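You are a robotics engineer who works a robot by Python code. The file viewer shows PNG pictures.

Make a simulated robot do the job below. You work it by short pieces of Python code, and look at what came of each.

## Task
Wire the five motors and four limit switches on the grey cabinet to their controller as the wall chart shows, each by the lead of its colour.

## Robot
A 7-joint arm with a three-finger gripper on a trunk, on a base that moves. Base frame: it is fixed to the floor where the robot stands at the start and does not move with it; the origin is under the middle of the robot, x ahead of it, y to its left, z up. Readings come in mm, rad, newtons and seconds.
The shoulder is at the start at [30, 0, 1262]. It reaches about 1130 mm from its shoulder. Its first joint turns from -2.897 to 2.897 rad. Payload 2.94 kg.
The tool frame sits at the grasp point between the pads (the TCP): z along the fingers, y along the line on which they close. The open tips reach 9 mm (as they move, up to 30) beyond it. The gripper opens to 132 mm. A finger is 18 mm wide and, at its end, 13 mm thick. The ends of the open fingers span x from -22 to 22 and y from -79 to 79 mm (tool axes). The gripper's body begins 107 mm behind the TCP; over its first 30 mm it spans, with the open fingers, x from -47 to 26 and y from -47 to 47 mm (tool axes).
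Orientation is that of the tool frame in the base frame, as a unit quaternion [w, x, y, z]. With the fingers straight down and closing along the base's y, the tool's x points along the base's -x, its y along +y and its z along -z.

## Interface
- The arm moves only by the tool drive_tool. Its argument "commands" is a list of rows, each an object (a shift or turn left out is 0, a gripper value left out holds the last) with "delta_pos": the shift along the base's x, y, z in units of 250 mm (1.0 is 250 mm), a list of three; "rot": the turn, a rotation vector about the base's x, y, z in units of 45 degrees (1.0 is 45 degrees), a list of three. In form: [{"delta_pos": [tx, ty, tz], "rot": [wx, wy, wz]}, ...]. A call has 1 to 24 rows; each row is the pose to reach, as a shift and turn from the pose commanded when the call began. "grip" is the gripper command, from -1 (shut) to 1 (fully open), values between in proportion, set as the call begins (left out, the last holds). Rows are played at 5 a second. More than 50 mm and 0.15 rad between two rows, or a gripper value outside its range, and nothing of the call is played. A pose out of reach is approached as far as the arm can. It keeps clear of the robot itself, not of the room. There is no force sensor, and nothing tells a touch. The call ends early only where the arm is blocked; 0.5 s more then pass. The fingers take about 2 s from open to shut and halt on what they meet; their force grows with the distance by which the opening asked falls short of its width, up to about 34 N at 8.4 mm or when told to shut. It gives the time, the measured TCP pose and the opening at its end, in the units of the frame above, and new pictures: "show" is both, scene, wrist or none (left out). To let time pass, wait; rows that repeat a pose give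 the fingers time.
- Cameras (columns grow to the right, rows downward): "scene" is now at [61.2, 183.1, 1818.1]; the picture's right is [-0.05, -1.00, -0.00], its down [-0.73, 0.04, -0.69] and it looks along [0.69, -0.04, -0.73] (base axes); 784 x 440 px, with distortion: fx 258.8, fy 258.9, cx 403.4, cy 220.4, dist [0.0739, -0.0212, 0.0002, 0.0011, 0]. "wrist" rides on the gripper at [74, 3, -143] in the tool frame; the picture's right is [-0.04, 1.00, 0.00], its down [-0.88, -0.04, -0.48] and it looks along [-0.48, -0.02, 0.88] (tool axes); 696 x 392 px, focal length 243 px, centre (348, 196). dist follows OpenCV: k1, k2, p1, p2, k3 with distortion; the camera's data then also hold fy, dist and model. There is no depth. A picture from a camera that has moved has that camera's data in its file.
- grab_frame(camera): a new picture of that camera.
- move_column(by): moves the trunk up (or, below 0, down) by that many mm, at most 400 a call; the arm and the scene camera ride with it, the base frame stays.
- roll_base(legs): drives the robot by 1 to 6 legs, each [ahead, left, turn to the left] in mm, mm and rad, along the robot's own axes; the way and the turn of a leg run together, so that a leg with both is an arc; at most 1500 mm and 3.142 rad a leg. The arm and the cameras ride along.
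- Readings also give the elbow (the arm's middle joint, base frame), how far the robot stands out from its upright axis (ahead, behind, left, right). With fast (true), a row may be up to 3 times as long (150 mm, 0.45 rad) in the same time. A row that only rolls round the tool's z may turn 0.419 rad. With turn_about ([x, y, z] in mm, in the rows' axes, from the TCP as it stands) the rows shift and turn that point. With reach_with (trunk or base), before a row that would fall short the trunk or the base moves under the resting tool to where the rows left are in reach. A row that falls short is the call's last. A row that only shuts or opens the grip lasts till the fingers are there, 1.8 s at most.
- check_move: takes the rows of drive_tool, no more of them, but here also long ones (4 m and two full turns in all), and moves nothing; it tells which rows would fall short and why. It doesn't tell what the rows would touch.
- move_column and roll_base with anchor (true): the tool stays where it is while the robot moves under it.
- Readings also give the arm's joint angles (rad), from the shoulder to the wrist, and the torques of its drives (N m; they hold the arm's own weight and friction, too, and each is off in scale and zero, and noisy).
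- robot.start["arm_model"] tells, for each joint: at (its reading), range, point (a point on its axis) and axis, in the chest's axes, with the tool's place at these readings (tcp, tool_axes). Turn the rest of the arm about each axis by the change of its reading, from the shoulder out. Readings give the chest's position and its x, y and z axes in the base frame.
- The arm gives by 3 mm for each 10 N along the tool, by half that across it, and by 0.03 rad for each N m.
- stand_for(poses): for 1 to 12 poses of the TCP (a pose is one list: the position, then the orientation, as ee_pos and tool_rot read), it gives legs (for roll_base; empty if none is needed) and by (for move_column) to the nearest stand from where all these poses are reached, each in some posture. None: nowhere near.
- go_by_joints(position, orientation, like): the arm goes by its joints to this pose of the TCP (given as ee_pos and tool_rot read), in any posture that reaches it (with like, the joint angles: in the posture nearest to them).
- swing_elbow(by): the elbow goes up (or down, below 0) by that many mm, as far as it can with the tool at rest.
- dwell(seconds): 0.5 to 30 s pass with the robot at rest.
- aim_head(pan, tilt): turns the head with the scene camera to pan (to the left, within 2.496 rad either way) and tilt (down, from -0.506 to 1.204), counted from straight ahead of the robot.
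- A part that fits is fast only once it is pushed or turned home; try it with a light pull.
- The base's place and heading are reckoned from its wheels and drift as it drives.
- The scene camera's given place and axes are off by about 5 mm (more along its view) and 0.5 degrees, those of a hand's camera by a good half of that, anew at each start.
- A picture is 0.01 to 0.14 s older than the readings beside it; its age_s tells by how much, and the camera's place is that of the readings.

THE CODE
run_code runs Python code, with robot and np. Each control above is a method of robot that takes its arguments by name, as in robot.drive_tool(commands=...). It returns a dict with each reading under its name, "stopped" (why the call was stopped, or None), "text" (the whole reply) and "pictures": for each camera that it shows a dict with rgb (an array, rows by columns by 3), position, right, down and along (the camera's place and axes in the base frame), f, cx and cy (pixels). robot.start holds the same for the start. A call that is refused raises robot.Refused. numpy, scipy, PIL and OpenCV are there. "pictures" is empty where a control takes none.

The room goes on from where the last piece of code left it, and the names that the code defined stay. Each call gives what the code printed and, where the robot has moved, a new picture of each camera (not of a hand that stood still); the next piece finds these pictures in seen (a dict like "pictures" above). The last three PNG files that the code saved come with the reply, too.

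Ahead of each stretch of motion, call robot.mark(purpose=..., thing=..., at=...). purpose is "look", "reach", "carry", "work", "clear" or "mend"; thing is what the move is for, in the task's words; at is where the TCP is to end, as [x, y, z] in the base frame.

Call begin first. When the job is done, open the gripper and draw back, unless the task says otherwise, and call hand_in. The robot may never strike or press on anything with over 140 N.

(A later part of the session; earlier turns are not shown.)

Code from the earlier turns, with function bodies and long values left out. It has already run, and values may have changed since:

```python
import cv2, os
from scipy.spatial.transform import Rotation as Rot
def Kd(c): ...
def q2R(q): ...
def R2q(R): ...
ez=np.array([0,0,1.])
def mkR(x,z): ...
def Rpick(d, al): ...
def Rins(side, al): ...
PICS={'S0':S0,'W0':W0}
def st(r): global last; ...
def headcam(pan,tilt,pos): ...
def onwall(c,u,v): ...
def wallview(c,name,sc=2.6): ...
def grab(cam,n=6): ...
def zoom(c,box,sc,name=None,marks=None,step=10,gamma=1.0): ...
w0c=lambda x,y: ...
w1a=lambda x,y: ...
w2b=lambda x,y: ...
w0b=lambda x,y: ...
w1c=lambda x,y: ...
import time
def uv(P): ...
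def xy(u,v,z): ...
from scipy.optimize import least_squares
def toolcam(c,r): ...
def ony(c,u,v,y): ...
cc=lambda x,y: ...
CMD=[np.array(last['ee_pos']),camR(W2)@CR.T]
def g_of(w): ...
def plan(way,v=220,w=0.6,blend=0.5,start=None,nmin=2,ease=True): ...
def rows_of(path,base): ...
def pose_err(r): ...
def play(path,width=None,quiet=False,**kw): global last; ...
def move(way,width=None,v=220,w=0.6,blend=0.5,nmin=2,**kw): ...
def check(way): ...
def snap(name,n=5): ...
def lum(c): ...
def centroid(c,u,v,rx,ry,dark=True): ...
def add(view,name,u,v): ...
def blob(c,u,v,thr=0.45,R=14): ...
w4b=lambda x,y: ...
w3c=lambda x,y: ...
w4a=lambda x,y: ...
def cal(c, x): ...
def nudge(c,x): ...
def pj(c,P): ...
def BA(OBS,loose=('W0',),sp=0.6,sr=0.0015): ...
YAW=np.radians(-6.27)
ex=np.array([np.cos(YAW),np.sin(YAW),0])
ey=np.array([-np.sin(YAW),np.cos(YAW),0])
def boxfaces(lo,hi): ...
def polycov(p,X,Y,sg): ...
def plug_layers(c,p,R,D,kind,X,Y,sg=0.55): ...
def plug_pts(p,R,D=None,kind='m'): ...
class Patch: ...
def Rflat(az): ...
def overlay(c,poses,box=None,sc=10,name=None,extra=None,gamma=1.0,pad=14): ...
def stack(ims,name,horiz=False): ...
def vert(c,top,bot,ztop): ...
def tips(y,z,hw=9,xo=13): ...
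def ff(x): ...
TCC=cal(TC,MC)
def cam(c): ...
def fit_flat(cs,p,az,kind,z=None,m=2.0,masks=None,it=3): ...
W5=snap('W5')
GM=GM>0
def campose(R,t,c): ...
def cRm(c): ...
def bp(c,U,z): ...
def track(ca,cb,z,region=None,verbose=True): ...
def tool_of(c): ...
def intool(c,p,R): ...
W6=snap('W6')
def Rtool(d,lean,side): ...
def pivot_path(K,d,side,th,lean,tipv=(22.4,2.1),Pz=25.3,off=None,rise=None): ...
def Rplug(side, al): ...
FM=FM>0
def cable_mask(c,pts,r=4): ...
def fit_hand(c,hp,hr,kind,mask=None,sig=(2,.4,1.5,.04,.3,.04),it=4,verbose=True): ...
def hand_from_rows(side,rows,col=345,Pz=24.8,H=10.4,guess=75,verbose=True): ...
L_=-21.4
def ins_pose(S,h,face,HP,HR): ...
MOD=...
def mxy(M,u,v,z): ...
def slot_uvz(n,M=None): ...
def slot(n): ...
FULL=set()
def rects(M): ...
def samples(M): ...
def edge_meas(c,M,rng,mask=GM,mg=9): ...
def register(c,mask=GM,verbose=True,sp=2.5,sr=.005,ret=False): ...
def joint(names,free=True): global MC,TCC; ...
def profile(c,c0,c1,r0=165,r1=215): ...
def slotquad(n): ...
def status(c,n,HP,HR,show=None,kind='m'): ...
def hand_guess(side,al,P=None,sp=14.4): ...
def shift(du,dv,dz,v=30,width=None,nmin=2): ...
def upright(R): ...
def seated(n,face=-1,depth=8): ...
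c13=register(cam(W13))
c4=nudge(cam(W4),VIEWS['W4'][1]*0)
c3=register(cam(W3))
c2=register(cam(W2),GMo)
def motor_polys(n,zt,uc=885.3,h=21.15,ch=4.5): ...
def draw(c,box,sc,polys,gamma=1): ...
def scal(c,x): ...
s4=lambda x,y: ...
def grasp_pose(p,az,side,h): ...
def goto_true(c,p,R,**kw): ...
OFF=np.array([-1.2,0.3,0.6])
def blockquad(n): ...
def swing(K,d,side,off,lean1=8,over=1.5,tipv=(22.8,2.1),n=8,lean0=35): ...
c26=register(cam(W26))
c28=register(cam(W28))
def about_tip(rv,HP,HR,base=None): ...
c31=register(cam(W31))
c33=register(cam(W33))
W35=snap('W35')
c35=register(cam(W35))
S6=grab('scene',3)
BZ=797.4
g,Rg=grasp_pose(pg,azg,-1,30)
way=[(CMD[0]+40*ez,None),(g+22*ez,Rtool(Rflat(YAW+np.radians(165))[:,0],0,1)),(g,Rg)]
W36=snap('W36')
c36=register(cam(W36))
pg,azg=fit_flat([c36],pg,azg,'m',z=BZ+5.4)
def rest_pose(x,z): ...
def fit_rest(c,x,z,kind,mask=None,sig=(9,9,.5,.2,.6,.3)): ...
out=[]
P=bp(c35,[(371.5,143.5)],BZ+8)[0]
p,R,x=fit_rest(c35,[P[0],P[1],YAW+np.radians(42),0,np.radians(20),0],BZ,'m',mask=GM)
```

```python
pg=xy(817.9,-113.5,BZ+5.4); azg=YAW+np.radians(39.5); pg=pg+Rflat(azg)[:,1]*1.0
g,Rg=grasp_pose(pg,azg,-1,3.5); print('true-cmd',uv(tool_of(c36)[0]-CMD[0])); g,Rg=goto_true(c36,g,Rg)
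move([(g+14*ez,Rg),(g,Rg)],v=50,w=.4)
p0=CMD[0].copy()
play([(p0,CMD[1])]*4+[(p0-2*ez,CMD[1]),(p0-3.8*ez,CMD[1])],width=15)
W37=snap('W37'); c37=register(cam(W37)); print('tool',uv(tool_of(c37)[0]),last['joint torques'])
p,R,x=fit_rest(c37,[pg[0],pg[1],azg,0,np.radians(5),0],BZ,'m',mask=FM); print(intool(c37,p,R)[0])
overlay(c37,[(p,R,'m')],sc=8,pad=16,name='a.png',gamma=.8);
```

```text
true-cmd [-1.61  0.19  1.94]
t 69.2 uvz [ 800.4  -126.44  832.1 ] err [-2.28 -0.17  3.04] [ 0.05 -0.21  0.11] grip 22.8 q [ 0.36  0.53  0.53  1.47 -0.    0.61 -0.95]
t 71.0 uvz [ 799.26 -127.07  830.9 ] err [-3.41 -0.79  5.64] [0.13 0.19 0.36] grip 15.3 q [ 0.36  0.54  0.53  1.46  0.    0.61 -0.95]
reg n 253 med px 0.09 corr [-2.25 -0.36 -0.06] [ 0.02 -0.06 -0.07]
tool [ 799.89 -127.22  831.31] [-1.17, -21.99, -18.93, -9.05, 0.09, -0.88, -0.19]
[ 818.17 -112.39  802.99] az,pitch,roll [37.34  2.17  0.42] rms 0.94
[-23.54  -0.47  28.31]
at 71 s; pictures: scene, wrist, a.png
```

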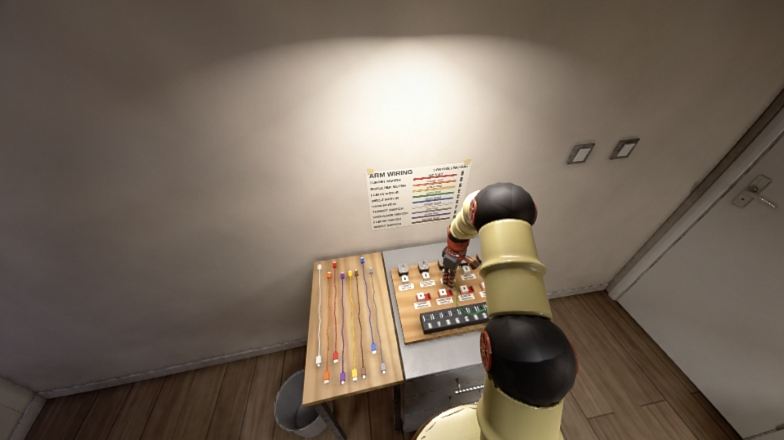

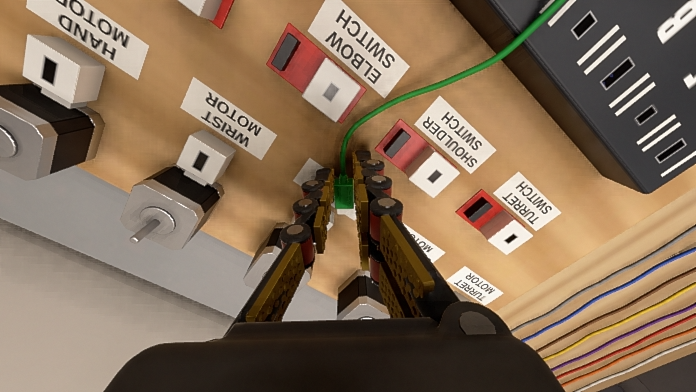

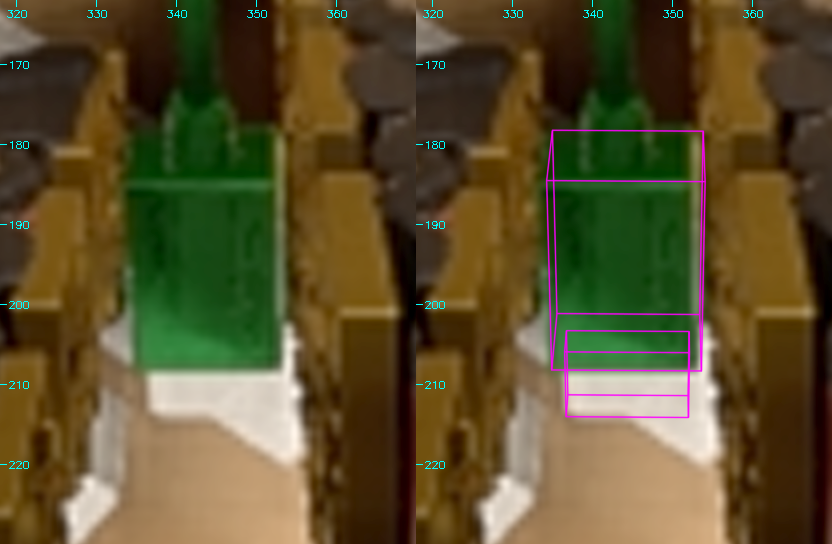

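```python
def zscan(cs,box,zs,sc=2):
    out=[]
    for z in zs:
        U,V=np.meshgrid(np.arange(box[0],box[1],1/sc),np.arange(box[2],box[3],1/sc),indexing='ij'); P=mxy(MOD,U,V,z); ims=[]
        for c in cs:
            q=pj(c,P).astype('f4'); im=cv2.remap(c['rgb'][...,2].astype('f4'),q[...,0],q[...,1],cv2.INTER_CUBIC); im=cv2.GaussianBlur(im,(0,0),1.5); im-=cv2.GaussianBlur(im,(0,0),8); ims.append(im/im.std())
        out.append(np.mean([np.mean(a*b) for i,a in enumerate(ims) for b in ims[:i]]))
    return zs[int(np.argmax(out))],max(out)
zs=np.arange(794,804,.25)
print('wrist motor label',zscan([c37,c36,c13,c3],(800,828,-245,-185),zs),'elbow sw label',zscan([c37,c36,c13,c3,c31],(712,738,-200,-165),zs))
print('letters',zscan([c13,c2,c33,c35],(620,640,-170,-115),np.arange(829,838,.25)))
print('table',zscan([c3,c4],(880,1030,230,380),np.arange(774,790,.5),1))
for n in('W10','W24','W37'):
    for z in(25,28): fit_hand(PICS[n],*hand_guess(1 if n=='W24' else -1,0,[7*(1 if n=='W24' else -1),0,z]),'m',sig=(3,.3,3,.02,.02,.03))
```

```text
wrist motor label (np.float64(799.5), np.float32(0.98340887)) elbow sw label (np.float64(799.5), np.float32(0.8657896))
letters (np.float64(833.5), np.float32(0.7385276))
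table (np.float64(782.5), np.float32(0.7974953))
hand: P [-6.88  0.34 25.96] +- [0.24 0.08 0.43] swing -1.1 rot [-1.   -1.08  0.95] +- [0.63 0.57 0.27] tip [-29.28  -0.03  25.54] rms 0.59
hand: P [-6.92  0.34 26.03] +- [0.24 0.08 0.43] swing -1.1 rot [-1.01 -1.12  0.95] +- [0.63 0.57 0.27] tip [-29.32  -0.04  25.6 ] rms 0.59
hand: P [ 4.6  -0.47 32.85] +- [0.16 0.05 0.57] swing 7.2 rot [-2.85 -7.2  -1.1 ] +- [0.54 0.64 0.19] tip [26.82 -0.83 35.67] rms 0.66
hand: P [ 7.63 -0.42 25.44] +- [0.14 0.1  0.41] swing 3.2 rot [ 0.03 -3.19  0.39] +- [0.82 0.78 0.27] tip [30.   -0.26 26.69] rms 0.66
hand: P [-8.42  0.29 26.53] +- [0.7  0.12 1.2 ] swing 2.2 rot [-0.41  2.24  2.69] +- [0.5  0.43 0.28] tip [-30.78  -0.75  27.41] rms 0.66
hand: P [-8.82  0.24 27.21] +- [0.71 0.12 1.22] swing 2.1 rot [-0.44  2.08  2.67] +- [0.5  0.43 0.28] tip [-31.18  -0.8   28.03] rms 0.66
at 71 s; pictures: none, as the robot has not moved
```

```python
BZ=799.5;TAB=777.5;ZT=31.8;PZH=26.3
def Rz(deg): return Rflat(np.radians(deg))
def dirv(deg): return Rflat(YAW+np.radians(deg))[:,0]
def pivot_path(K,d,side,th,lean,tipv,off):
    out=[]
    for a,b in zip(th,lean):
        a=np.radians(a); ax=d*np.cos(a)-ez*np.sin(a); up=d*np.sin(a)+ez*np.cos(a); R=Rtool(d,b,side)
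        out.append((K-ax*tipv[0]-up*tipv[1]-R@np.array([side*6.5,0,PZH])-off,R))
    return out
def pre_pivot(K,d,side,hx,gap=5,lean=35):
    R=Rtool(d,lean,side); return K-d*gap-R@np.array([side*(hx+8),0,PZH-2.1])-OFF,R
def tip_vs(c,K,side,hx):
    t,Rt=tool_of(c); e=t+Rt@np.array([side*(hx+8),0,PZH-2.1])-K; print('tip corner-K',uv(e),'true-cmd',uv(t-CMD[0])); return t-CMD[0]
play([(CMD[0]+3*ez,CMD[1])]*4,width=11.5)
OFF=xy(-1.2,0.3,0.6); hx=22.5
u,v,z=slot_uvz('M4'); Kp=xy(u-5,v+13,z-4); pre,Rp=pre_pivot(Kp,-ey,-1,hx)
robot.mark(purpose='mend',thing='green lead to the wrist motor',at=pre.tolist())
way=[(CMD[0]+55*ez-8*ex,Rz(-15)@CMD[1]),(pre+45*ez+4*ey-8*ex,Rp),(pre,Rp)]; check(way); move(way,v=120,w=.7)
W38=snap('W38'); c38=register(cam(W38)); off=tip_vs(c38,Kp,-1,hx); t,Rt=tool_of(c38)
overlay(c38,[(t+Rt@[-hx,0,PZH],Rt@Rplug(-1,0),'m')],sc=6,pad=22,name='a.png',gamma=.8,extra=[blockquad('M4')]);
```

```text
t 71.9 uvz [ 799.56 -127.04  830.9 ] err [-3.12 -0.76  2.64] [0.24 0.24 0.36] grip 15.3 q [ 0.36  0.54  0.53  1.46  0.    0.62 -0.95]
every row is in reach
t 76.6 uvz [ 839.09 -187.48  849.3 ] err [-0.94 -0.02 -0.29] [-0.08  0.    0.33] grip 15.3 q [0.64 0.87 0.33 1.14 0.56 1.19 0.72]
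reg n 336 med px 0.16 corr [ 0.8  -1.48  0.02] [-0.    0.06 -0.04]
tip corner-K [ 0.61  2.91 -0.62] true-cmd [-0.62 -1.75 -0.03]
at 77 s; pictures: scene, wrist, a.png
```

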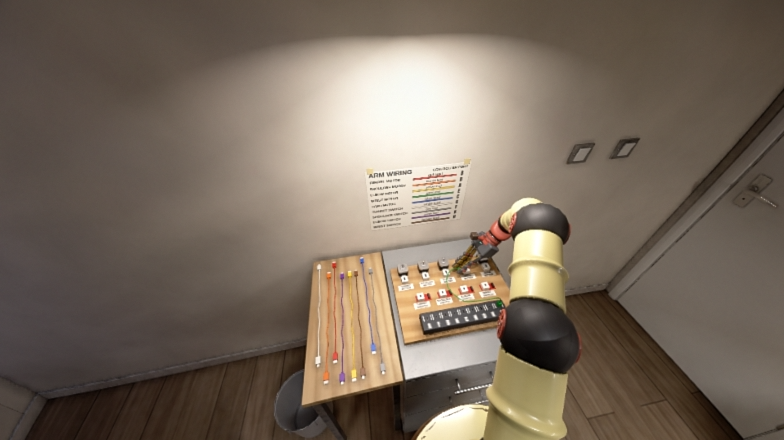

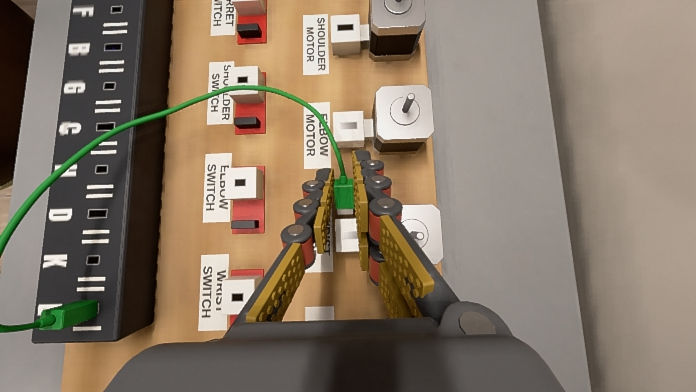

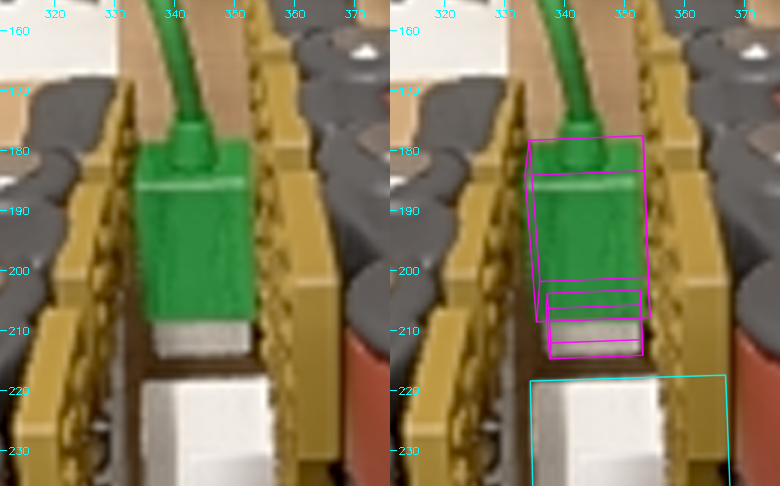

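```python
def swing(K,d,side,off,hx,lean1=12,over=1.3,n=8,lean0=35):
    TH=np.linspace(lean0,90,n); LE=np.linspace(lean0,lean1,n); PP=pivot_path(K,d,side,TH,LE,(hx+8-6.5,2.1),off)
    PP=[(p+d*over*(0.4+0.6*i/(n-1))+ez*0.8*i/(n-1),R) for i,(p,R) in enumerate(PP)]
    return [((CMD[0]+PP[0][0])/2,CMD[1])]+PP
PP=swing(Kp,-ey,-1,off,hx-0.7)
robot.mark(purpose='mend',thing='green plug, swung upright in the grip',at=PP[-1][0].tolist())
play(PP)
W39=snap('W39'); c39=register(cam(W39)); print(last['joint torques']); profile(W39,336,338,160,215);profile(W39,348,351,160,215)
t,Rt=tool_of(c39); hp,hr=hand_guess(-1,77,[-6,0,26.5])
overlay(c39,[(t+Rt@hp,Rt@hr,'m')],box=(322,162,368,208),sc=10,name='a.png',gamma=.7,extra=[blockquad('M4')]);
```

```text
t 78.7 uvz [ 837.89 -200.29  864.8 ] err [-1.57 -0.46  0.72] [ 0.27  0.11 -0.08] grip 15.3 q [0.53 0.69 0.37 1.29 0.25 0.89 0.98]
reg n 273 med px 0.12 corr [ 2.39 -0.16 -0.07] [-0.18 -0.   -0.04]
[3.68, -31.54, -25.62, -11.9, -0.42, -0.17, -0.29]
edges col 337.0: 162.4(13) 172.6(14) 178.5(44) 189.4(21) 190.6(22) 200.2(12) 201.9(44) 204.1(45) 210.4(55) 212.5(30)
edges col 349.5: 173.4(12) 177.7(43) 188.3(94) 189.6(90) 201.2(52) 202.6(145) 208.5(13) 211.1(33) 212.5(153) 214.0(15)
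at 79 s; pictures: scene, wrist, a.png
```

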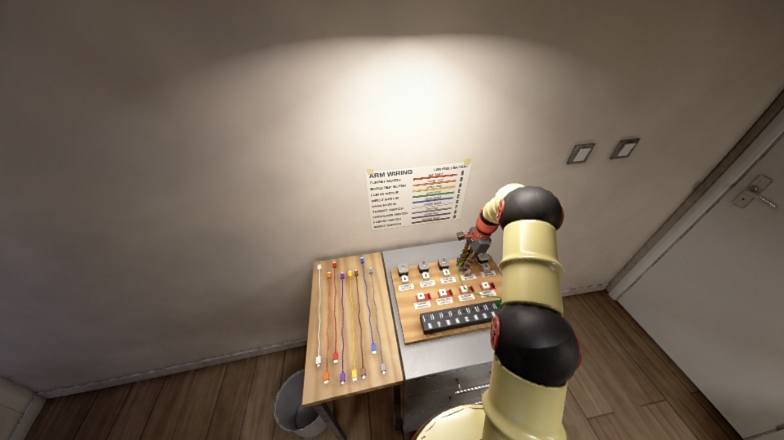

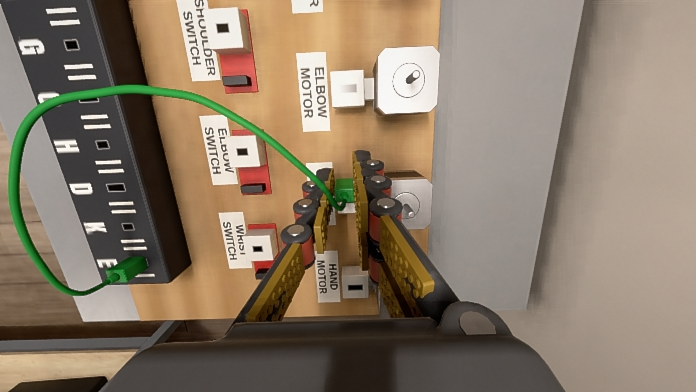

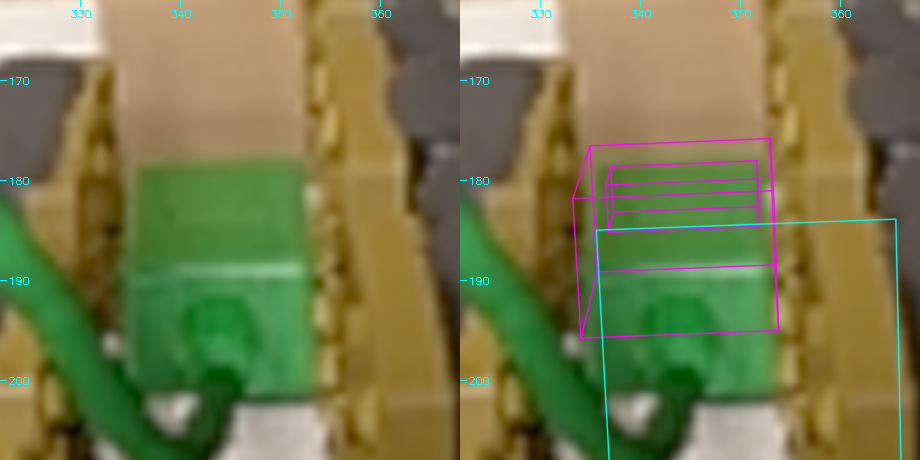

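```python
t,Rt=tool_of(c39)
for pz in(25,27,29,31):
    HP,HR=hand_from_rows(-1,{(0,-1):177.7,(L_,-1):188.7,(L_,1):202.4},col=349.5,H=10.8,guess=90,Pz=pz)
    print('   tip corner-K',uv(t+Rt@(HP+HR@[8,0,2.1])-Kp),'body corner-K',uv(t+Rt@(HP+HR@[0,0,5.4])-Kp))
```

```text
P x,z, swing [-9.61 24.49 89.02] res [ 0.54  1.52 -2.23 -0.73 -1.37] tip [-10.     0.    46.88]
   tip corner-K [-0.3   1.78  3.9 ] body corner-K [-0.27 -3.02 11.1 ]
P x,z, swing [-10.56  26.39  89.4 ] res [ 0.65  1.82 -2.69 -0.88 -1.69] tip [-10.8    0.    48.79]
   tip corner-K [-0.3   1.4   1.86] body corner-K [-0.28 -3.44  9.03]
P x,z, swing [-11.52  28.29  89.78] res [ 0.77  2.12 -3.14 -1.01 -2.01] tip [-11.6    0.    50.69]
   tip corner-K [-0.31  1.02 -0.19] body corner-K [-0.28 -3.87  6.95]
P x,z, swing [-12.47  30.2   90.15] res [ 0.9   2.4  -3.59 -1.14 -2.32] tip [-12.41   0.    52.6 ]
   tip corner-K [-0.32  0.64 -2.24] body corner-K [-0.29 -4.3   4.87]
at 79 s; pictures: none, as the robot has not moved
```

```python
for pz in(27,31,29):
    HP,HR=hand_from_rows(-1,{(0,-1):177.7,(L_,-1):188.5,(L_,1):201.3},col=349.5,H=10.8,guess=90,Pz=pz)
    print('   tip corner-K',uv(t+Rt@(HP+HR@[8,0,2.1])-Kp),'body corner-K',uv(t+Rt@(HP+HR@[0,0,5.4])-Kp))
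def ins_pose(S,h,face,HP,HR,tilt=0):
    z=face*ey; x=-ez; Rw=Rot.from_rotvec(-np.radians(tilt)*ey).as_matrix()@np.array([x,np.cross(z,x),z]).T; R=Rw@HR.T; return S+ez*h-R@(HP+HR[:,0]*8),R
g,Rg=ins_pose(slot('M4')-0.3*ex,7,-1,HP,HR,2.0); g,Rg=goto_true(c39,g,Rg)
robot.mark(purpose='mend',thing='green lead into the wrist motor socket',at=g.tolist())
move([(CMD[0]+17*ez+2*ey,None),(g+4*ez,Rg),(g,Rg)],width=0,v=45,w=.4)
W40=snap('W40'); c40=register(cam(W40)); print(last['joint torques']); profile(W40,336,338,160,215);profile(W40,348,351,160,215)
e,p,R=status(c40,'M4',HP,HR)
overlay(c40,[(p,R,'m')],box=(322,162,368,208),sc=10,name='a.png',gamma=.7,extra=[blockquad('M4'),slotquad('M4')]);
```

```text
P x,z, swing [-10.42  26.81  88.49] res [ 0.03  0.18 -0.34 -0.27 -1.64] tip [-11.01   0.    49.21]
   tip corner-K [-0.31  1.28  1.44] body corner-K [-0.28 -3.45  8.68]
P x,z, swing [-12.31  30.62  89.23] res [ 0.24  0.77 -1.21 -0.55 -2.27] tip [-12.61   0.    53.02]
   tip corner-K [-0.32  0.53 -2.65] body corner-K [-0.29 -4.3   4.53]
P x,z, swing [-11.36  28.71  88.86] res [ 0.13  0.48 -0.78 -0.41 -1.95] tip [-11.81   0.    51.11]
   tip corner-K [-0.31  0.91 -0.61] body corner-K [-0.29 -3.87  6.61]
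t 80.6 uvz [ 841.57 -205.42  876.3 ] err [-0.74  0.47  2.17] [0.25 0.26 0.22] grip 15.0 q [0.47 0.61 0.4  1.36 0.05 0.74 1.17]
reg n 217 med px 0.17 corr [ 1.1   0.92 -1.05] [-0.2   0.04  0.02]
[0.83, -29.36, -25.02, -11.87, 0.08, -0.03, -0.29]
edges col 337.0: 163.7(57) 167.3(25) 170.4(21) 172.5(36) 174.6(59) 178.0(21) 188.3(21) 189.5(26) 190.7(19) 201.5(20) 203.0(12) 208.8(41)
edges col 349.5: 163.4(106) 164.9(18) 174.5(172) 177.1(69) 178.8(18) 184.5(13) 188.4(42) 189.9(34) 193.6(14) 201.5(66)
tip-slot uvz [-0.16  0.52  7.65] tilt u,v deg 1.9 -0.1 twist 0.1 tool-cmd [-0.52  0.87  1.67]
at 81 s; pictures: scene, wrist, a.png
```

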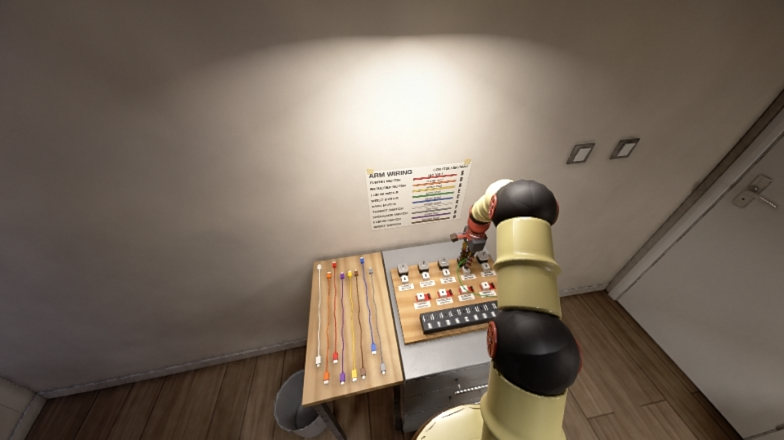

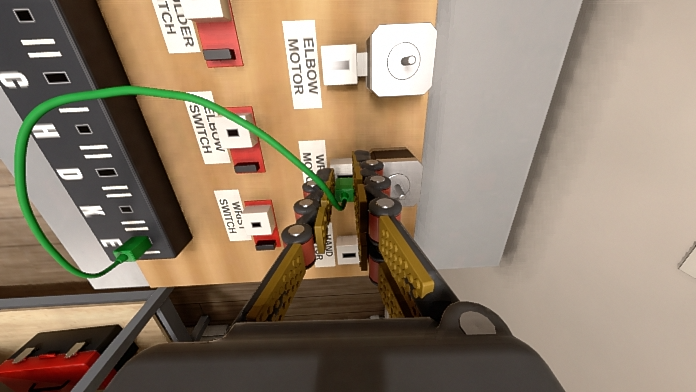

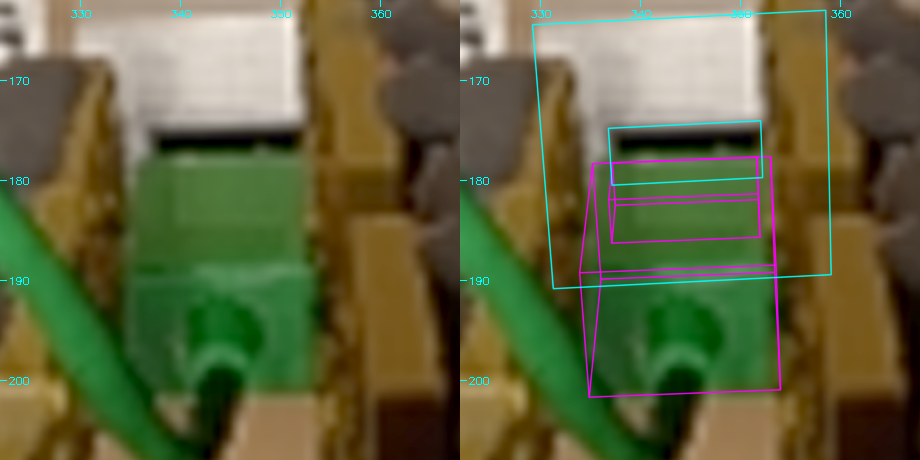

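```python
def enter(c,n,HP,HR,bias=(0,0),depth=8.5,span=2.5):
    t,Rt=tool_of(c); tip=t+Rt@(HP+HR[:,0]*8); S=slot(n)+bias[0]*ex+bias[1]*ey; r=Rt@(HP+HR[:,0]*8-TCC['position']); r=(r@ey)/(-r[2])*ey-ez
    base=CMD[0]+S-tip; R=CMD[1]; h=(tip-S)[2]
    pts=([base-r*span+ez*(h-span)*.4] if h>span+2 else [])+[base-r*span,base-r*0.8,base+r*0.9,base+r*span,base+r*span*.4-ez*(depth*.65-span*.4),base-ez*depth]
    return play([(p,R) for p in pts])
enter(c40,'M4',HP,HR,bias=(-.2,0))
W41=snap('W41'); c41=register(cam(W41)); print(last['joint torques']); profile(W41,348,351,160,215)
e,p,R=status(c41,'M4',HP,HR)
overlay(c41,[(p,R,'m')],box=(322,162,368,208),sc=10,name='a.png',gamma=.7,extra=[blockquad('M4'),slotquad('M4')]);
```

```text
t 82.2 uvz [ 841.81 -204.89  865.  ] err [-0.45  1.52  7.02] [0.35 0.03 0.05] grip 15.0 q [0.48 0.63 0.41 1.35 0.05 0.72 1.16]
reg n 215 med px 0.17 corr [ 1.   -0.13  1.28] [ 0.05  0.06 -0.04]
[2.35, -23.9, -20.89, -9.82, -0.66, -0.57, -0.23]
edges col 349.5: 161.5(46) 167.5(72) 169.2(17) 176.3(12) 178.4(134) 180.0(13) 184.5(13) 188.3(47) 189.7(45) 201.5(47)
tip-slot uvz [ 0.44  0.32 -4.23] tilt u,v deg 2.0 0.0 twist 0.1 tool-cmd [-0.01  1.05  5.96]
at 82 s; pictures: scene, wrist, a.png
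```

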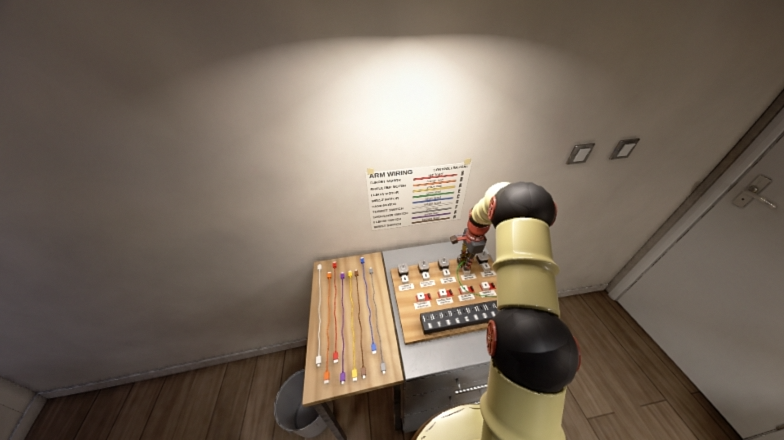

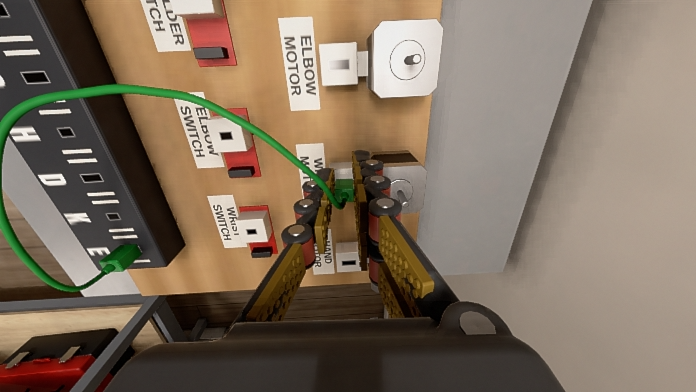

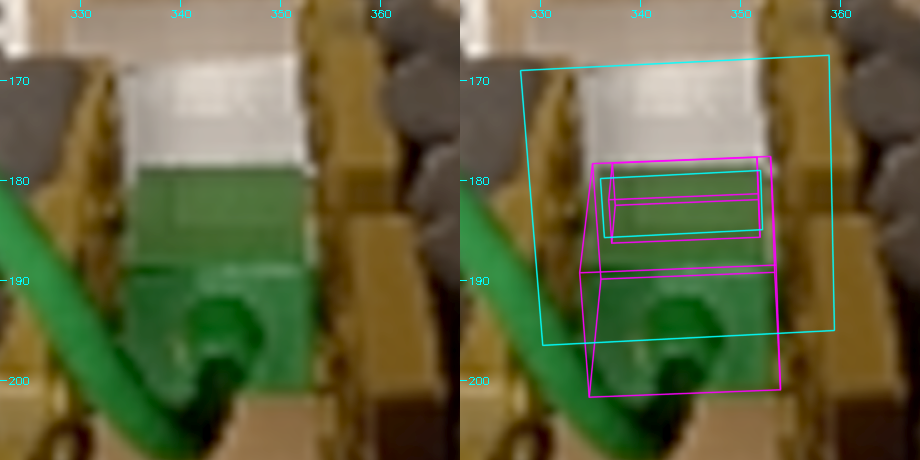

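```python
robot.mark(purpose='work',thing='green plug home in the wrist motor socket',at=(CMD[0]-9*ez).tolist())
p0=CMD[0].copy(); play([(p0-3.5*ez,CMD[1]),(p0-7*ez,CMD[1]),(p0-9.5*ez,CMD[1])])
W42=snap('W42'); c42=register(cam(W42)); print(last['joint torques']); profile(W42,348,351,160,215)
e,p,R=status(c42,'M4',HP,HR)
overlay(c42,[(*seated('M4',-1),'m')],box=(322,162,368,208),sc=10,name='a.png',gamma=.7,extra=[blockquad('M4')]);
```

```text
t 83.0 uvz [ 841.38 -205.54  859.6 ] err [-0.88  0.87 11.12] [ 0.11 -0.07  0.05] grip 15.0 q [0.47 0.64 0.41 1.35 0.05 0.71 1.16]
reg n 206 med px 0.15 corr [ 0.95  0.42 -0.1 ] [-0.19  0.08 -0.02]
[3.31, -18.24, -15.08, -7.4, -0.94, -0.81, -0.24]
edges col 349.5: 162.6(40) 169.4(75) 170.8(28) 178.4(124) 180.0(21) 184.5(12) 188.4(38) 189.7(39) 201.5(41)
tip-slot uvz [ 0.75  0.26 -8.16] tilt u,v deg 2.2 -0.2 twist 0.1 tool-cmd [ 0.2   1.21 11.49]
at 83 s; pictures: scene, wrist, a.png
```

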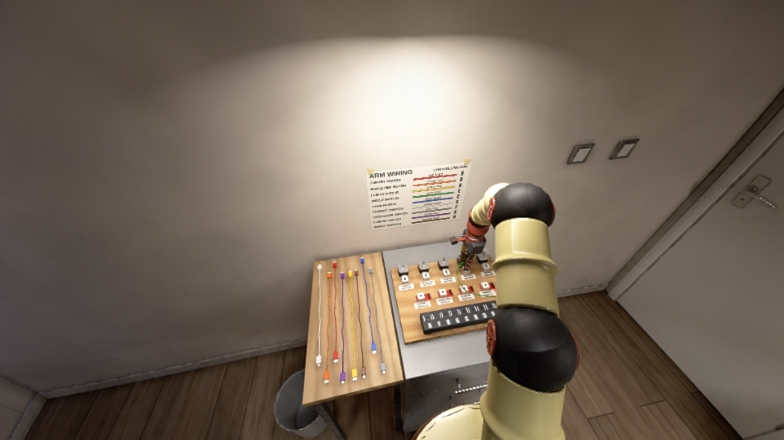

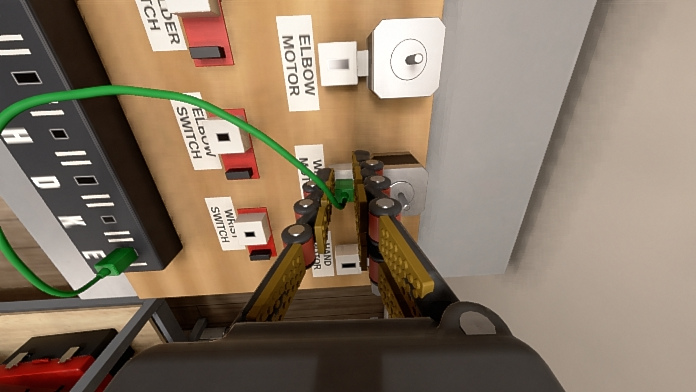

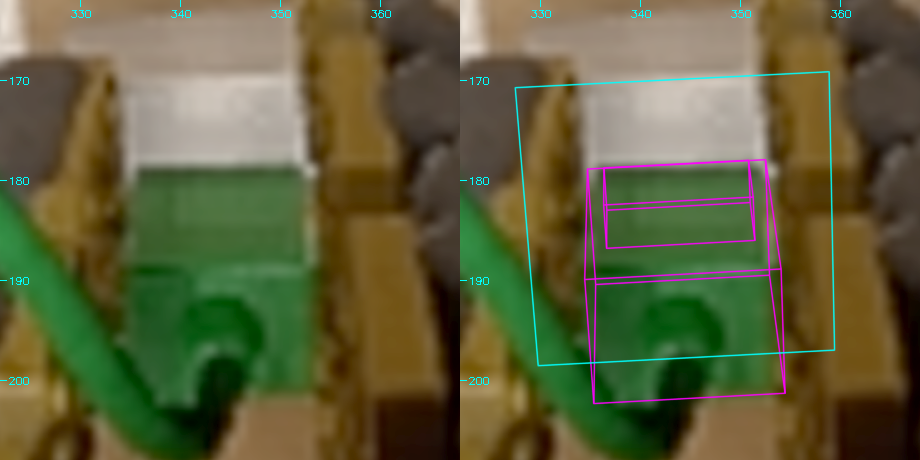

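```python
def release(c,du=0,dv=0,width=21,pull=2.5,free=1.2):
    lag=(tool_of(c)[0]-CMD[0])[2]-free; z0=tool_of(c)[0][2]
    shift(du,dv,lag+pull,v=45)
    cp=register(cam(snap('pull',3)),verbose=False); print('light pull: hand rose %.1f mm'%(tool_of(cp)[0][2]-z0),last['joint torques'][:4])
    robot.mark(purpose='clear',thing='the seated plug',at=(CMD[0]+70*ez).tolist())
    r=play([(CMD[0].copy(),CMD[1])],width=width,quiet=True); print('open',r['grip_width'],r['time'])
    if r['grip_width']<width-2: r=play([(CMD[0].copy(),CMD[1])]*2,quiet=True); print('open',r['grip_width'],r['time'])
    assert r['grip_width']>width-2.5
release(c42,du=-1.8,dv=0.8,width=20.5)
move([(CMD[0]+60*ez-1.5*ex,None)],v=110)
FULL.add('M4')
W43=snap('W43'); c43=register(cam(W43))
overlay(c43,[(*seated('M4',-1),'m')],sc=10,gamma=.7,pad=14,name='a.png');
```

```text
t 83.8 uvz [ 841.3  -205.75  859.8 ] err [ 0.84 -0.14 -1.46] [0.42 0.11 0.22] grip 15.0 q [0.48 0.63 0.41 1.36 0.06 0.71 1.16]
light pull: hand rose -0.2 mm [2.62, -31.01, -24.36, -10.73]
open 20.7 85.2
t 86.7 uvz [ 838.2  -204.08  922.3 ] err [-0.76  1.53  1.04] [-0.05  0.09 -0.36] grip 20.7 q [0.47 0.54 0.38 1.39 0.04 0.79 1.18]
reg n 258 med px 0.14 corr [ 1.58  0.16 -1.27] [-0.16  0.24  0.05]
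at 87 s; pictures: scene, wrist, a.png
```

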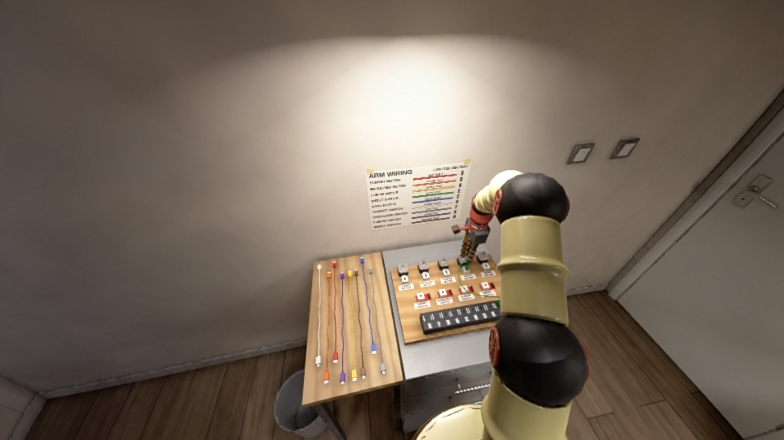

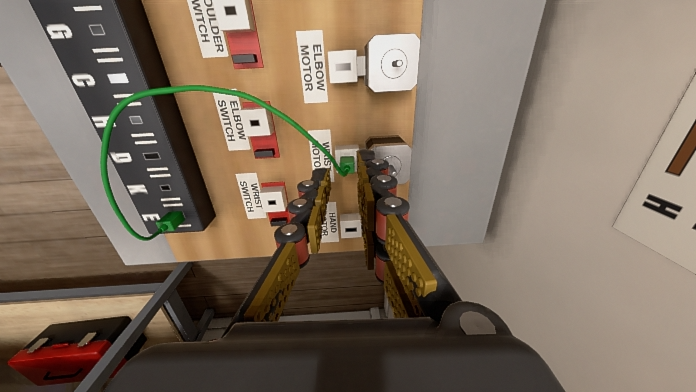

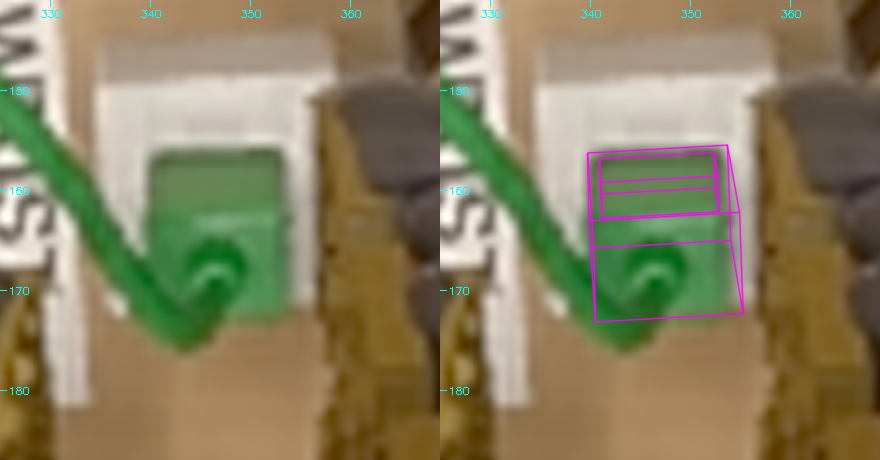

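```python
def grasp_pose(p,az,side,h,sp=-14.8):
    d=Rflat(az)[:,0]; q=p+d*(sp-6.5); q[2]=p[2]-5.4+h+ZT; return q,mkR(side*d,-ez)
PZ=TAB+5.4
c5n=cam(W5); c6n=cam(W6)
pg,azg=fit_flat([c5n],xy(949,193,PZ),YAW,'s',z=PZ); print(uv(pg),np.degrees(azg-YAW))
g,Rg=grasp_pose(pg,azg,-1,26)
robot.mark(purpose='reach',thing='far plug of the grey lead',at=grasp_pose(pg,azg,-1,0)[0].tolist())
way=[(xy(870,-110,960),Rtool(dirv(110),0,1)),(g+75*ez,Rg),(g,Rg)]; check(way); move(way,width=22,v=220,w=.7)
W44=snap('W44'); c44=cam(W44); pg,azg=fit_flat([c44],pg,azg,'s',z=PZ); print(uv(pg),np.degrees(azg-YAW),intool(c44,pg,Rflat(azg))[0],'true-cmd',uv(tool_of(c44)[0]-CMD[0]))
overlay(c44,[(pg,Rflat(azg),'s')],sc=8,pad=16,name='a.png',gamma=.8);
S7=grab('scene',3)
HUE=dict(green=(50,75),blue=(103,118),red=(174,184),orange=(8,15),yellow=(21,29),purple=(128,148))
def cmask(c,col):
    h=cv2.cvtColor(c['rgb'],cv2.COLOR_RGB2HSV).astype(int); a,b=HUE[col]; return (((h[...,0]>=a)&(h[...,0]<=b))|((h[...,0]+180>=a)&(h[...,0]+180<=b)))&(h[...,1]>(110 if col in('green','blue','purple') else 170))&(h[...,2]>35)
def hull3d(cs,col,box=(560,900,-350,150,800,1000),step=2.5):
    G=np.stack(np.meshgrid(*[np.arange(box[2*i],box[2*i+1],step) for i in range(3)],indexing='ij'),-1).reshape(-1,3); P=G[:,:1]*ex+G[:,1:2]*ey+G[:,2:]*ez
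    for c in cs:
        m=cv2.dilate(cmask(c,col).astype('u1'),np.ones((2,2),'u1')); q=pj(c,P).round().astype(int); k=(q[:,0]>=0)&(q[:,0]<696)&(q[:,1]>=0)&(q[:,1]<392); k[k]=m[q[k,1],q[k,0]]>0; P,G=P[k],G[k]
    return G
for cs in([c43,c42,c39],[c26,c28,c31]):
    G=hull3d(cs,'green'); print([(u,np.median(G[abs(G[:,0]-u)<3][:,1:],0).round().tolist()) for u in range(640,850,20) if (abs(G[:,0]-u)<3).any()])
zoom(S7,(400,240,530,350),6,'b.png',step=20);
```

```text
[949.82 193.89 782.9 ] -2.1151613075912166
every row is in reach
t 90.7 uvz [927.23 194.23 836.9 ] err [-1.3  -0.45  1.6 ] [-0.12  0.22  0.12] grip 21.4 q [-0.12  0.83  0.34  1.11 -0.    0.86  0.27]
[947.39 192.19 782.9 ] 19.0187934033003 [-18.7   -0.82  55.1 ] true-cmd [ 0.43 -0.9   2.78]
[(640, [-272.0, 832.0]), (660, [-258.0, 852.0]), (680, [-245.0, 868.0]), (700, [-232.0, 889.0]), (720, [-135.0, 898.0]), (740, [-135.0, 900.0]), (760, [-140.0, 860.0]), (780, [-155.0, 850.0]), (800, [-172.0, 848.0]), (820, [-192.0, 845.0]), (840, [-208.0, 850.0])]
[(640, [-268.0, 838.0]), (660, [-255.0, 852.0]), (680, [-242.0, 865.0]), (700, [-195.0, 878.0]), (720, [-175.0, 855.0]), (740, [-180.0, 858.0]), (760, [-181.0, 905.0]), (780, [-165.0, 958.0]), (800, [-162.0, 968.0]), (840, [-230.0, 835.0])]
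at 91 s; pictures: scene, wrist, a.png, b.png
```

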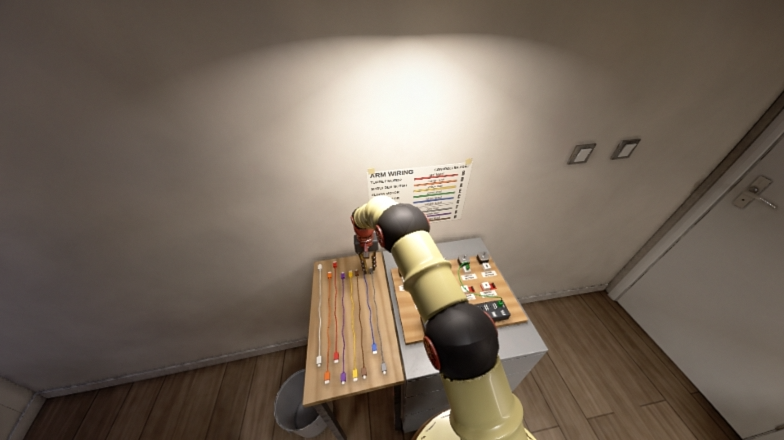

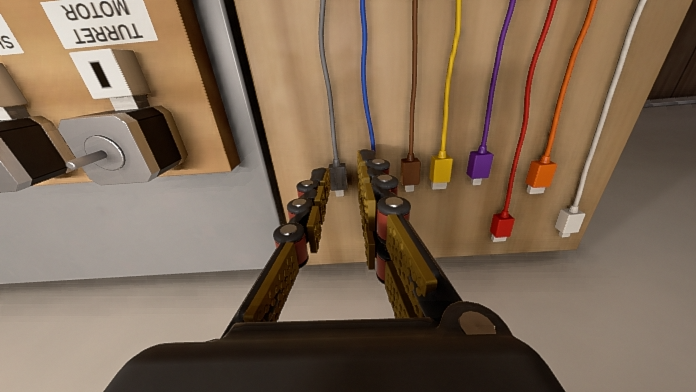

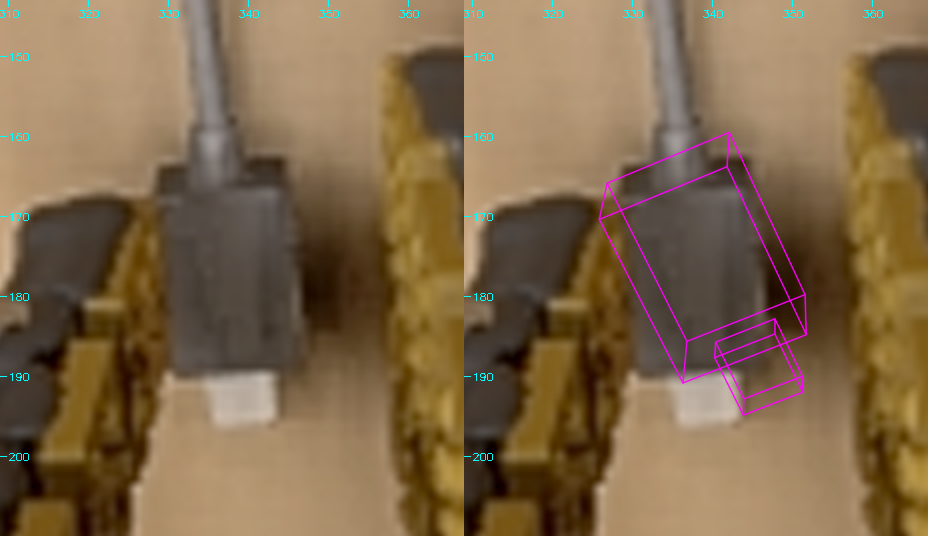

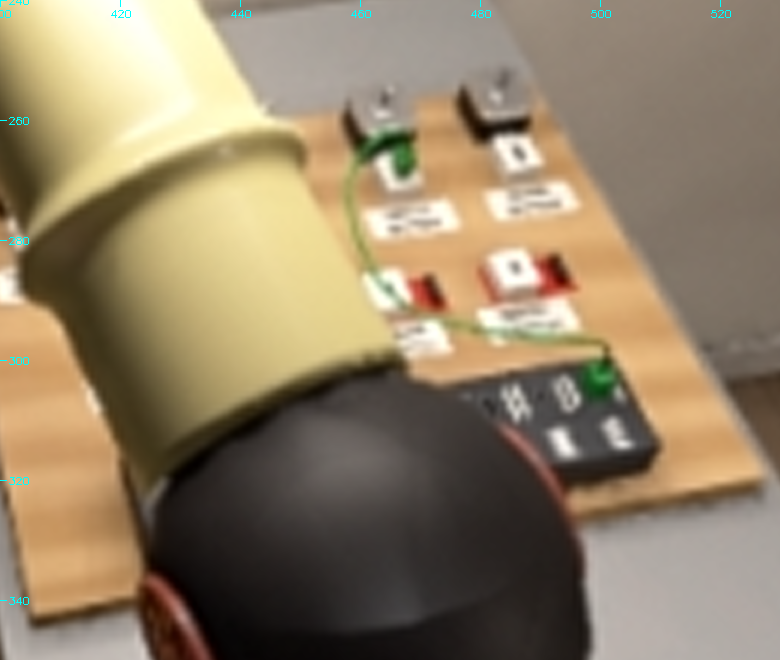

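```python
def find_flat(c,p,az,kind,z,rng=6,arng=12,mask=None):
    mk=GM.copy(); mk[100:235,329:357]=False
    if mask is not None: mk|=mask
    p=np.r_[p[:2],z]; sc=c['f']/((p-c['position'])@c['along']); q=Patch(c,p,Rflat(az),kind,m=rng*sc+2,mask=mk); best=[]
    for a in np.radians(np.arange(-arng,arng+.1,6)):
        for du in np.arange(-rng,rng+.1,1.5):
            for dv in np.arange(-rng,rng+.1,1.5):
                R=Rflat(az+a); pp=p+Rflat(az)@[du-10,dv,0]+R[:,0]*10; best.append((np.sum(q.res(pp,R)**2),pp,az+a))
    _,pp,a=min(best,key=lambda b:b[0]); return fit_flat([c],pp,a,kind,z=z,masks=[mk],m=1.8)
def look_plug(name,p,az,kind,z,reg=False,**kw):
    snap(name); c=register(cam(PICS[name])) if reg else cam(PICS[name]); p,az=find_flat(c,p,az,kind,z,**kw)
    print('plug',uv(p),'az %.1f'%np.degrees(az-YAW),'in tool',intool(c,p,Rflat(az))[0],'true-cmd',uv(tool_of(c)[0]-CMD[0]))
    overlay(c,[(p,Rflat(az),kind)],sc=6,pad=16,name='a.png',gamma=.8); return c,p,az
t0=time.time(); c44,pg,azg=look_plug('W44',xy(949,192,PZ),YAW,'s',PZ); print(time.time()-t0)
```

```text
plug [948.98 187.04 782.9 ] az -0.3 in tool [-20.46  -5.91  55.11] true-cmd [ 0.43 -0.9   2.78]
5.91723108291626
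at 91 s; pictures: a.png
```

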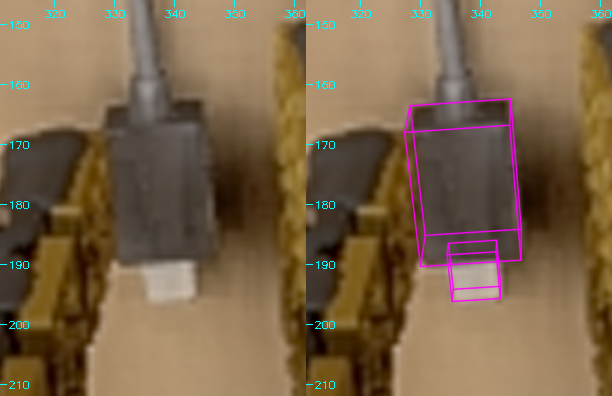

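```python
def fused(c):
    t,R=tool_of(cam(c)); r=c['r']; p=(t+np.array(r['ee_pos'])+(c['cmd'][0]+xy(-1.2,0,1.2)))/3
    Rm=Rot.from_matrix([R,q2R(r['tool_rot']),c['cmd'][1]]).mean().as_matrix()
    return campose(Rm@cRm(TCC),p+Rm@TCC['position'],cam(c))
def look_plug(name,p,az,kind,z,reg=False,**kw):
    snap(name); c=register(cam(PICS[name])) if reg else fused(PICS[name]); p,az=find_flat(c,p,az,kind,z,**kw)
    print('plug',uv(p),'az %.1f'%np.degrees(az-YAW),'in tool',intool(c,p,Rflat(az))[0],'true-cmd',uv(tool_of(c)[0]-CMD[0]))
    overlay(c,[(p,Rflat(az),kind)],sc=6,pad=16,name='a.png',gamma=.8); return c,p,az
def take(c,p,az,side,kind,name,dy=0,h=0.0,width=None):
    g,Rg=grasp_pose(p+dy*Rflat(az)[:,1],az,side,h,sp=-14.2); g,Rg=goto_true(c,g,Rg)
    move([(g+14*ez,Rg),(g,Rg)],v=60,w=.5,width=width)
    play([(CMD[0].copy(),CMD[1])],width=11.5)
    c=snap(name); print(last['joint torques'][:4])
    hp,hr=fit_hand(c,*hand_guess(side,0,[side*6.3,0,PZH]),kind,sig=(3,.3,.5,.02,.02,.03))
    ct=dict(TCC,rgb=c['rgb']); overlay(ct,[(hp,hr,kind)],sc=6,pad=14,name='a.png',gamma=.8); return abs(hp[0])
c44=fused(PICS['W44']); pg,azg=fit_flat([c44],pg,azg,'s',z=PZ); print(uv(pg),np.degrees(azg-YAW))
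hx=take(c44,pg,YAW,-1,'s','W45',dy=.3)
```

```text
[947.5  187.68 782.9 ] -1.504671137681222
t 92.8 uvz [925.39 189.   809.4 ] err [-2.1   0.57  1.96] [ 0.03  0.16 -0.07] grip 21.4 q [-0.12  0.86  0.36  1.11  0.    0.81  0.23]
t 93.5 uvz [925.07 189.16 809.5 ] err [-2.42  0.73  2.06] [ 0.02  0.27 -0.07] grip 15.6 q [-0.12  0.86  0.36  1.11  0.    0.81  0.23]
[0.23, -33.69, -26.13, -11.99]
hand: P [-8.73  1.68 27.07] +- [0.27 0.05 0.46] swing -0.6 rot [ 2.69 -0.43  5.46] +- [0.25 0.48 0.2 ] tip [-31.03  -0.44  26.85] rms 0.56
at 94 s; pictures: scene, wrist, a.png
```

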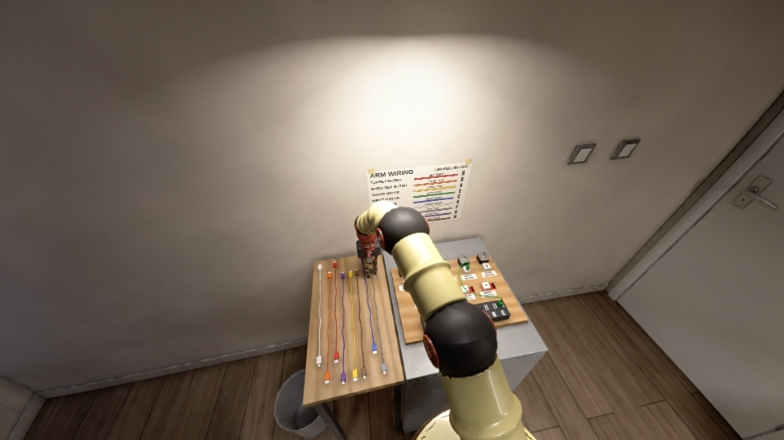

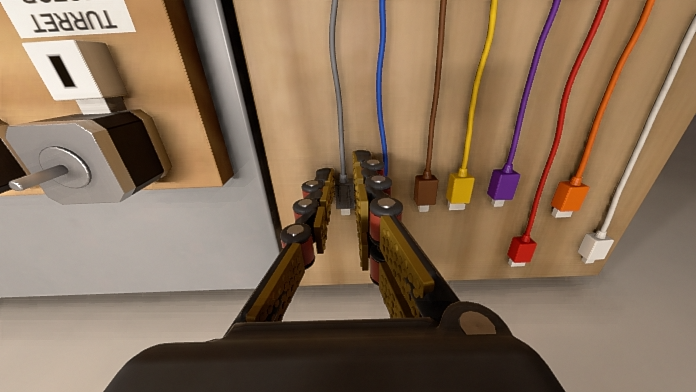

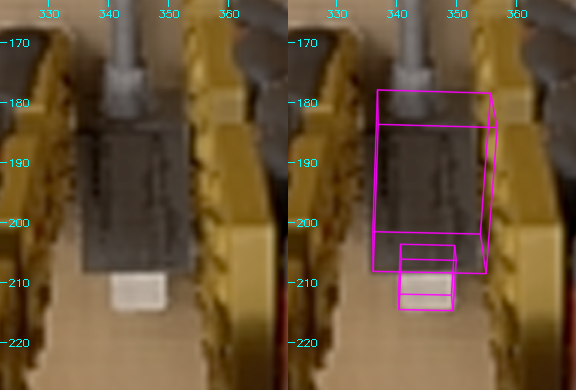

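```python
BV=104.8
def swing_rows(start,K,d,side,off,hx,lean1=12,over=0.8,n=7,lean0=35):
    TH=np.linspace(lean0,90,n); LE=np.linspace(lean0,lean1,n); PP=pivot_path(K,d,side,TH,LE,(hx+8-6.5,2.1),off)
    return [((start+PP[0][0])/2,PP[0][1])]+[(p+d*over*(0.4+0.6*i/(n-1))+ez*0.8*i/(n-1),R) for i,(p,R) in enumerate(PP)]
def carry_swing(thing,K,d,side,hx,via,lean1=12,v=180):
    pre,Rp=pre_pivot(K,d,side,hx); robot.mark(purpose='carry',thing=thing,at=pre.tolist())
    way=via+[(pre+32*ez-8*d,Rp),(pre,Rp)]; r=check(way); assert 'every row' in r['text']
    a=plan(way,v=v,w=.7); b=swing_rows(pre,K,d,side,OFF,hx-.7,lean1); play(a)
    robot.mark(purpose='work',thing=thing+', plug swung upright in the grip',at=b[-1][0].tolist()); play(b)
def to_hover(thing,n,face,side,via=None,h=8,tilt=0,al=84,width=0,v=170,lift=45):
    hp,hr=hand_guess(side,al,[side*8,0,28]); g,Rg=ins_pose(slot(n),h,face,hp,hr,tilt); g=g-OFF
    robot.mark(purpose='carry',thing=thing,at=(g-(h+8)*ez).tolist())
    way=[(CMD[0]+lift*ez+3*CMD[1][:,0]*-side,None)]+(via or [])+[(g+28*ez,Rg),(g,Rg)]; r=check(way); assert 'every row' in r['text']
    move(way,v=v,w=.7,width=width)
def look_hover(name,n,side,cols=((336,338),(348,351))):
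    c=register(cam(snap(name))); r0,r1=(165,212) if side<0 else (150,195)
    for a,b in cols: profile(c,a,b,r0,r1)
    im=draw(c,(322,r0-5,368,r1),11,[slotquad(n)],gamma=.65); stack([zoom(c,(322,r0-5,368,r1),11,gamma=.65,step=5),im],'a.png',True); return c
OFF=xy(-1.2,0,0.8); hx=22.5
carry_swing('grey lead to the shoulder switch',xy(880,BV,BZ-4),-ey,-1,hx,[(CMD[0]+50*ez-5*ex,Rz(-10)@CMD[1])])
c=snap('W46'); profile(c,336,338,165,212); profile(c,348,351,165,212); zoom(c,(322,160,368,212),9,'a.png',gamma=.65,step=5);
```

```text
every row is in reach
t 97.8 uvz [879.09 121.54 834.  ] err [-2.11  0.63  1.98] [0.02 0.11 0.27] grip 15.6 q [0.2  0.77 0.44 1.28 0.82 0.9  0.88]
t 99.9 uvz [880.57 108.92 847.7 ] err [-0.63  1.93  1.82] [ 0.04 -0.14 -0.1 ] grip 15.6 q [0.07 0.69 0.38 1.35 0.32 0.72 1.36]
edges col 337.0: 167.3(21) 168.8(12) 170.7(18) 172.3(21) 180.3(62) 181.6(62) 183.2(22) 186.1(18) 188.4(13) 190.3(15) 193.1(14) 194.5(68) 195.8(20) 209.5(14)
edges col 349.5: 166.6(22) 168.3(13) 170.6(16) 172.4(18) 180.9(58) 182.9(12) 193.9(37) 195.5(26) 196.9(12) 200.8(13) 203.6(12)
at 100 s; pictures: scene, wrist, a.png
```

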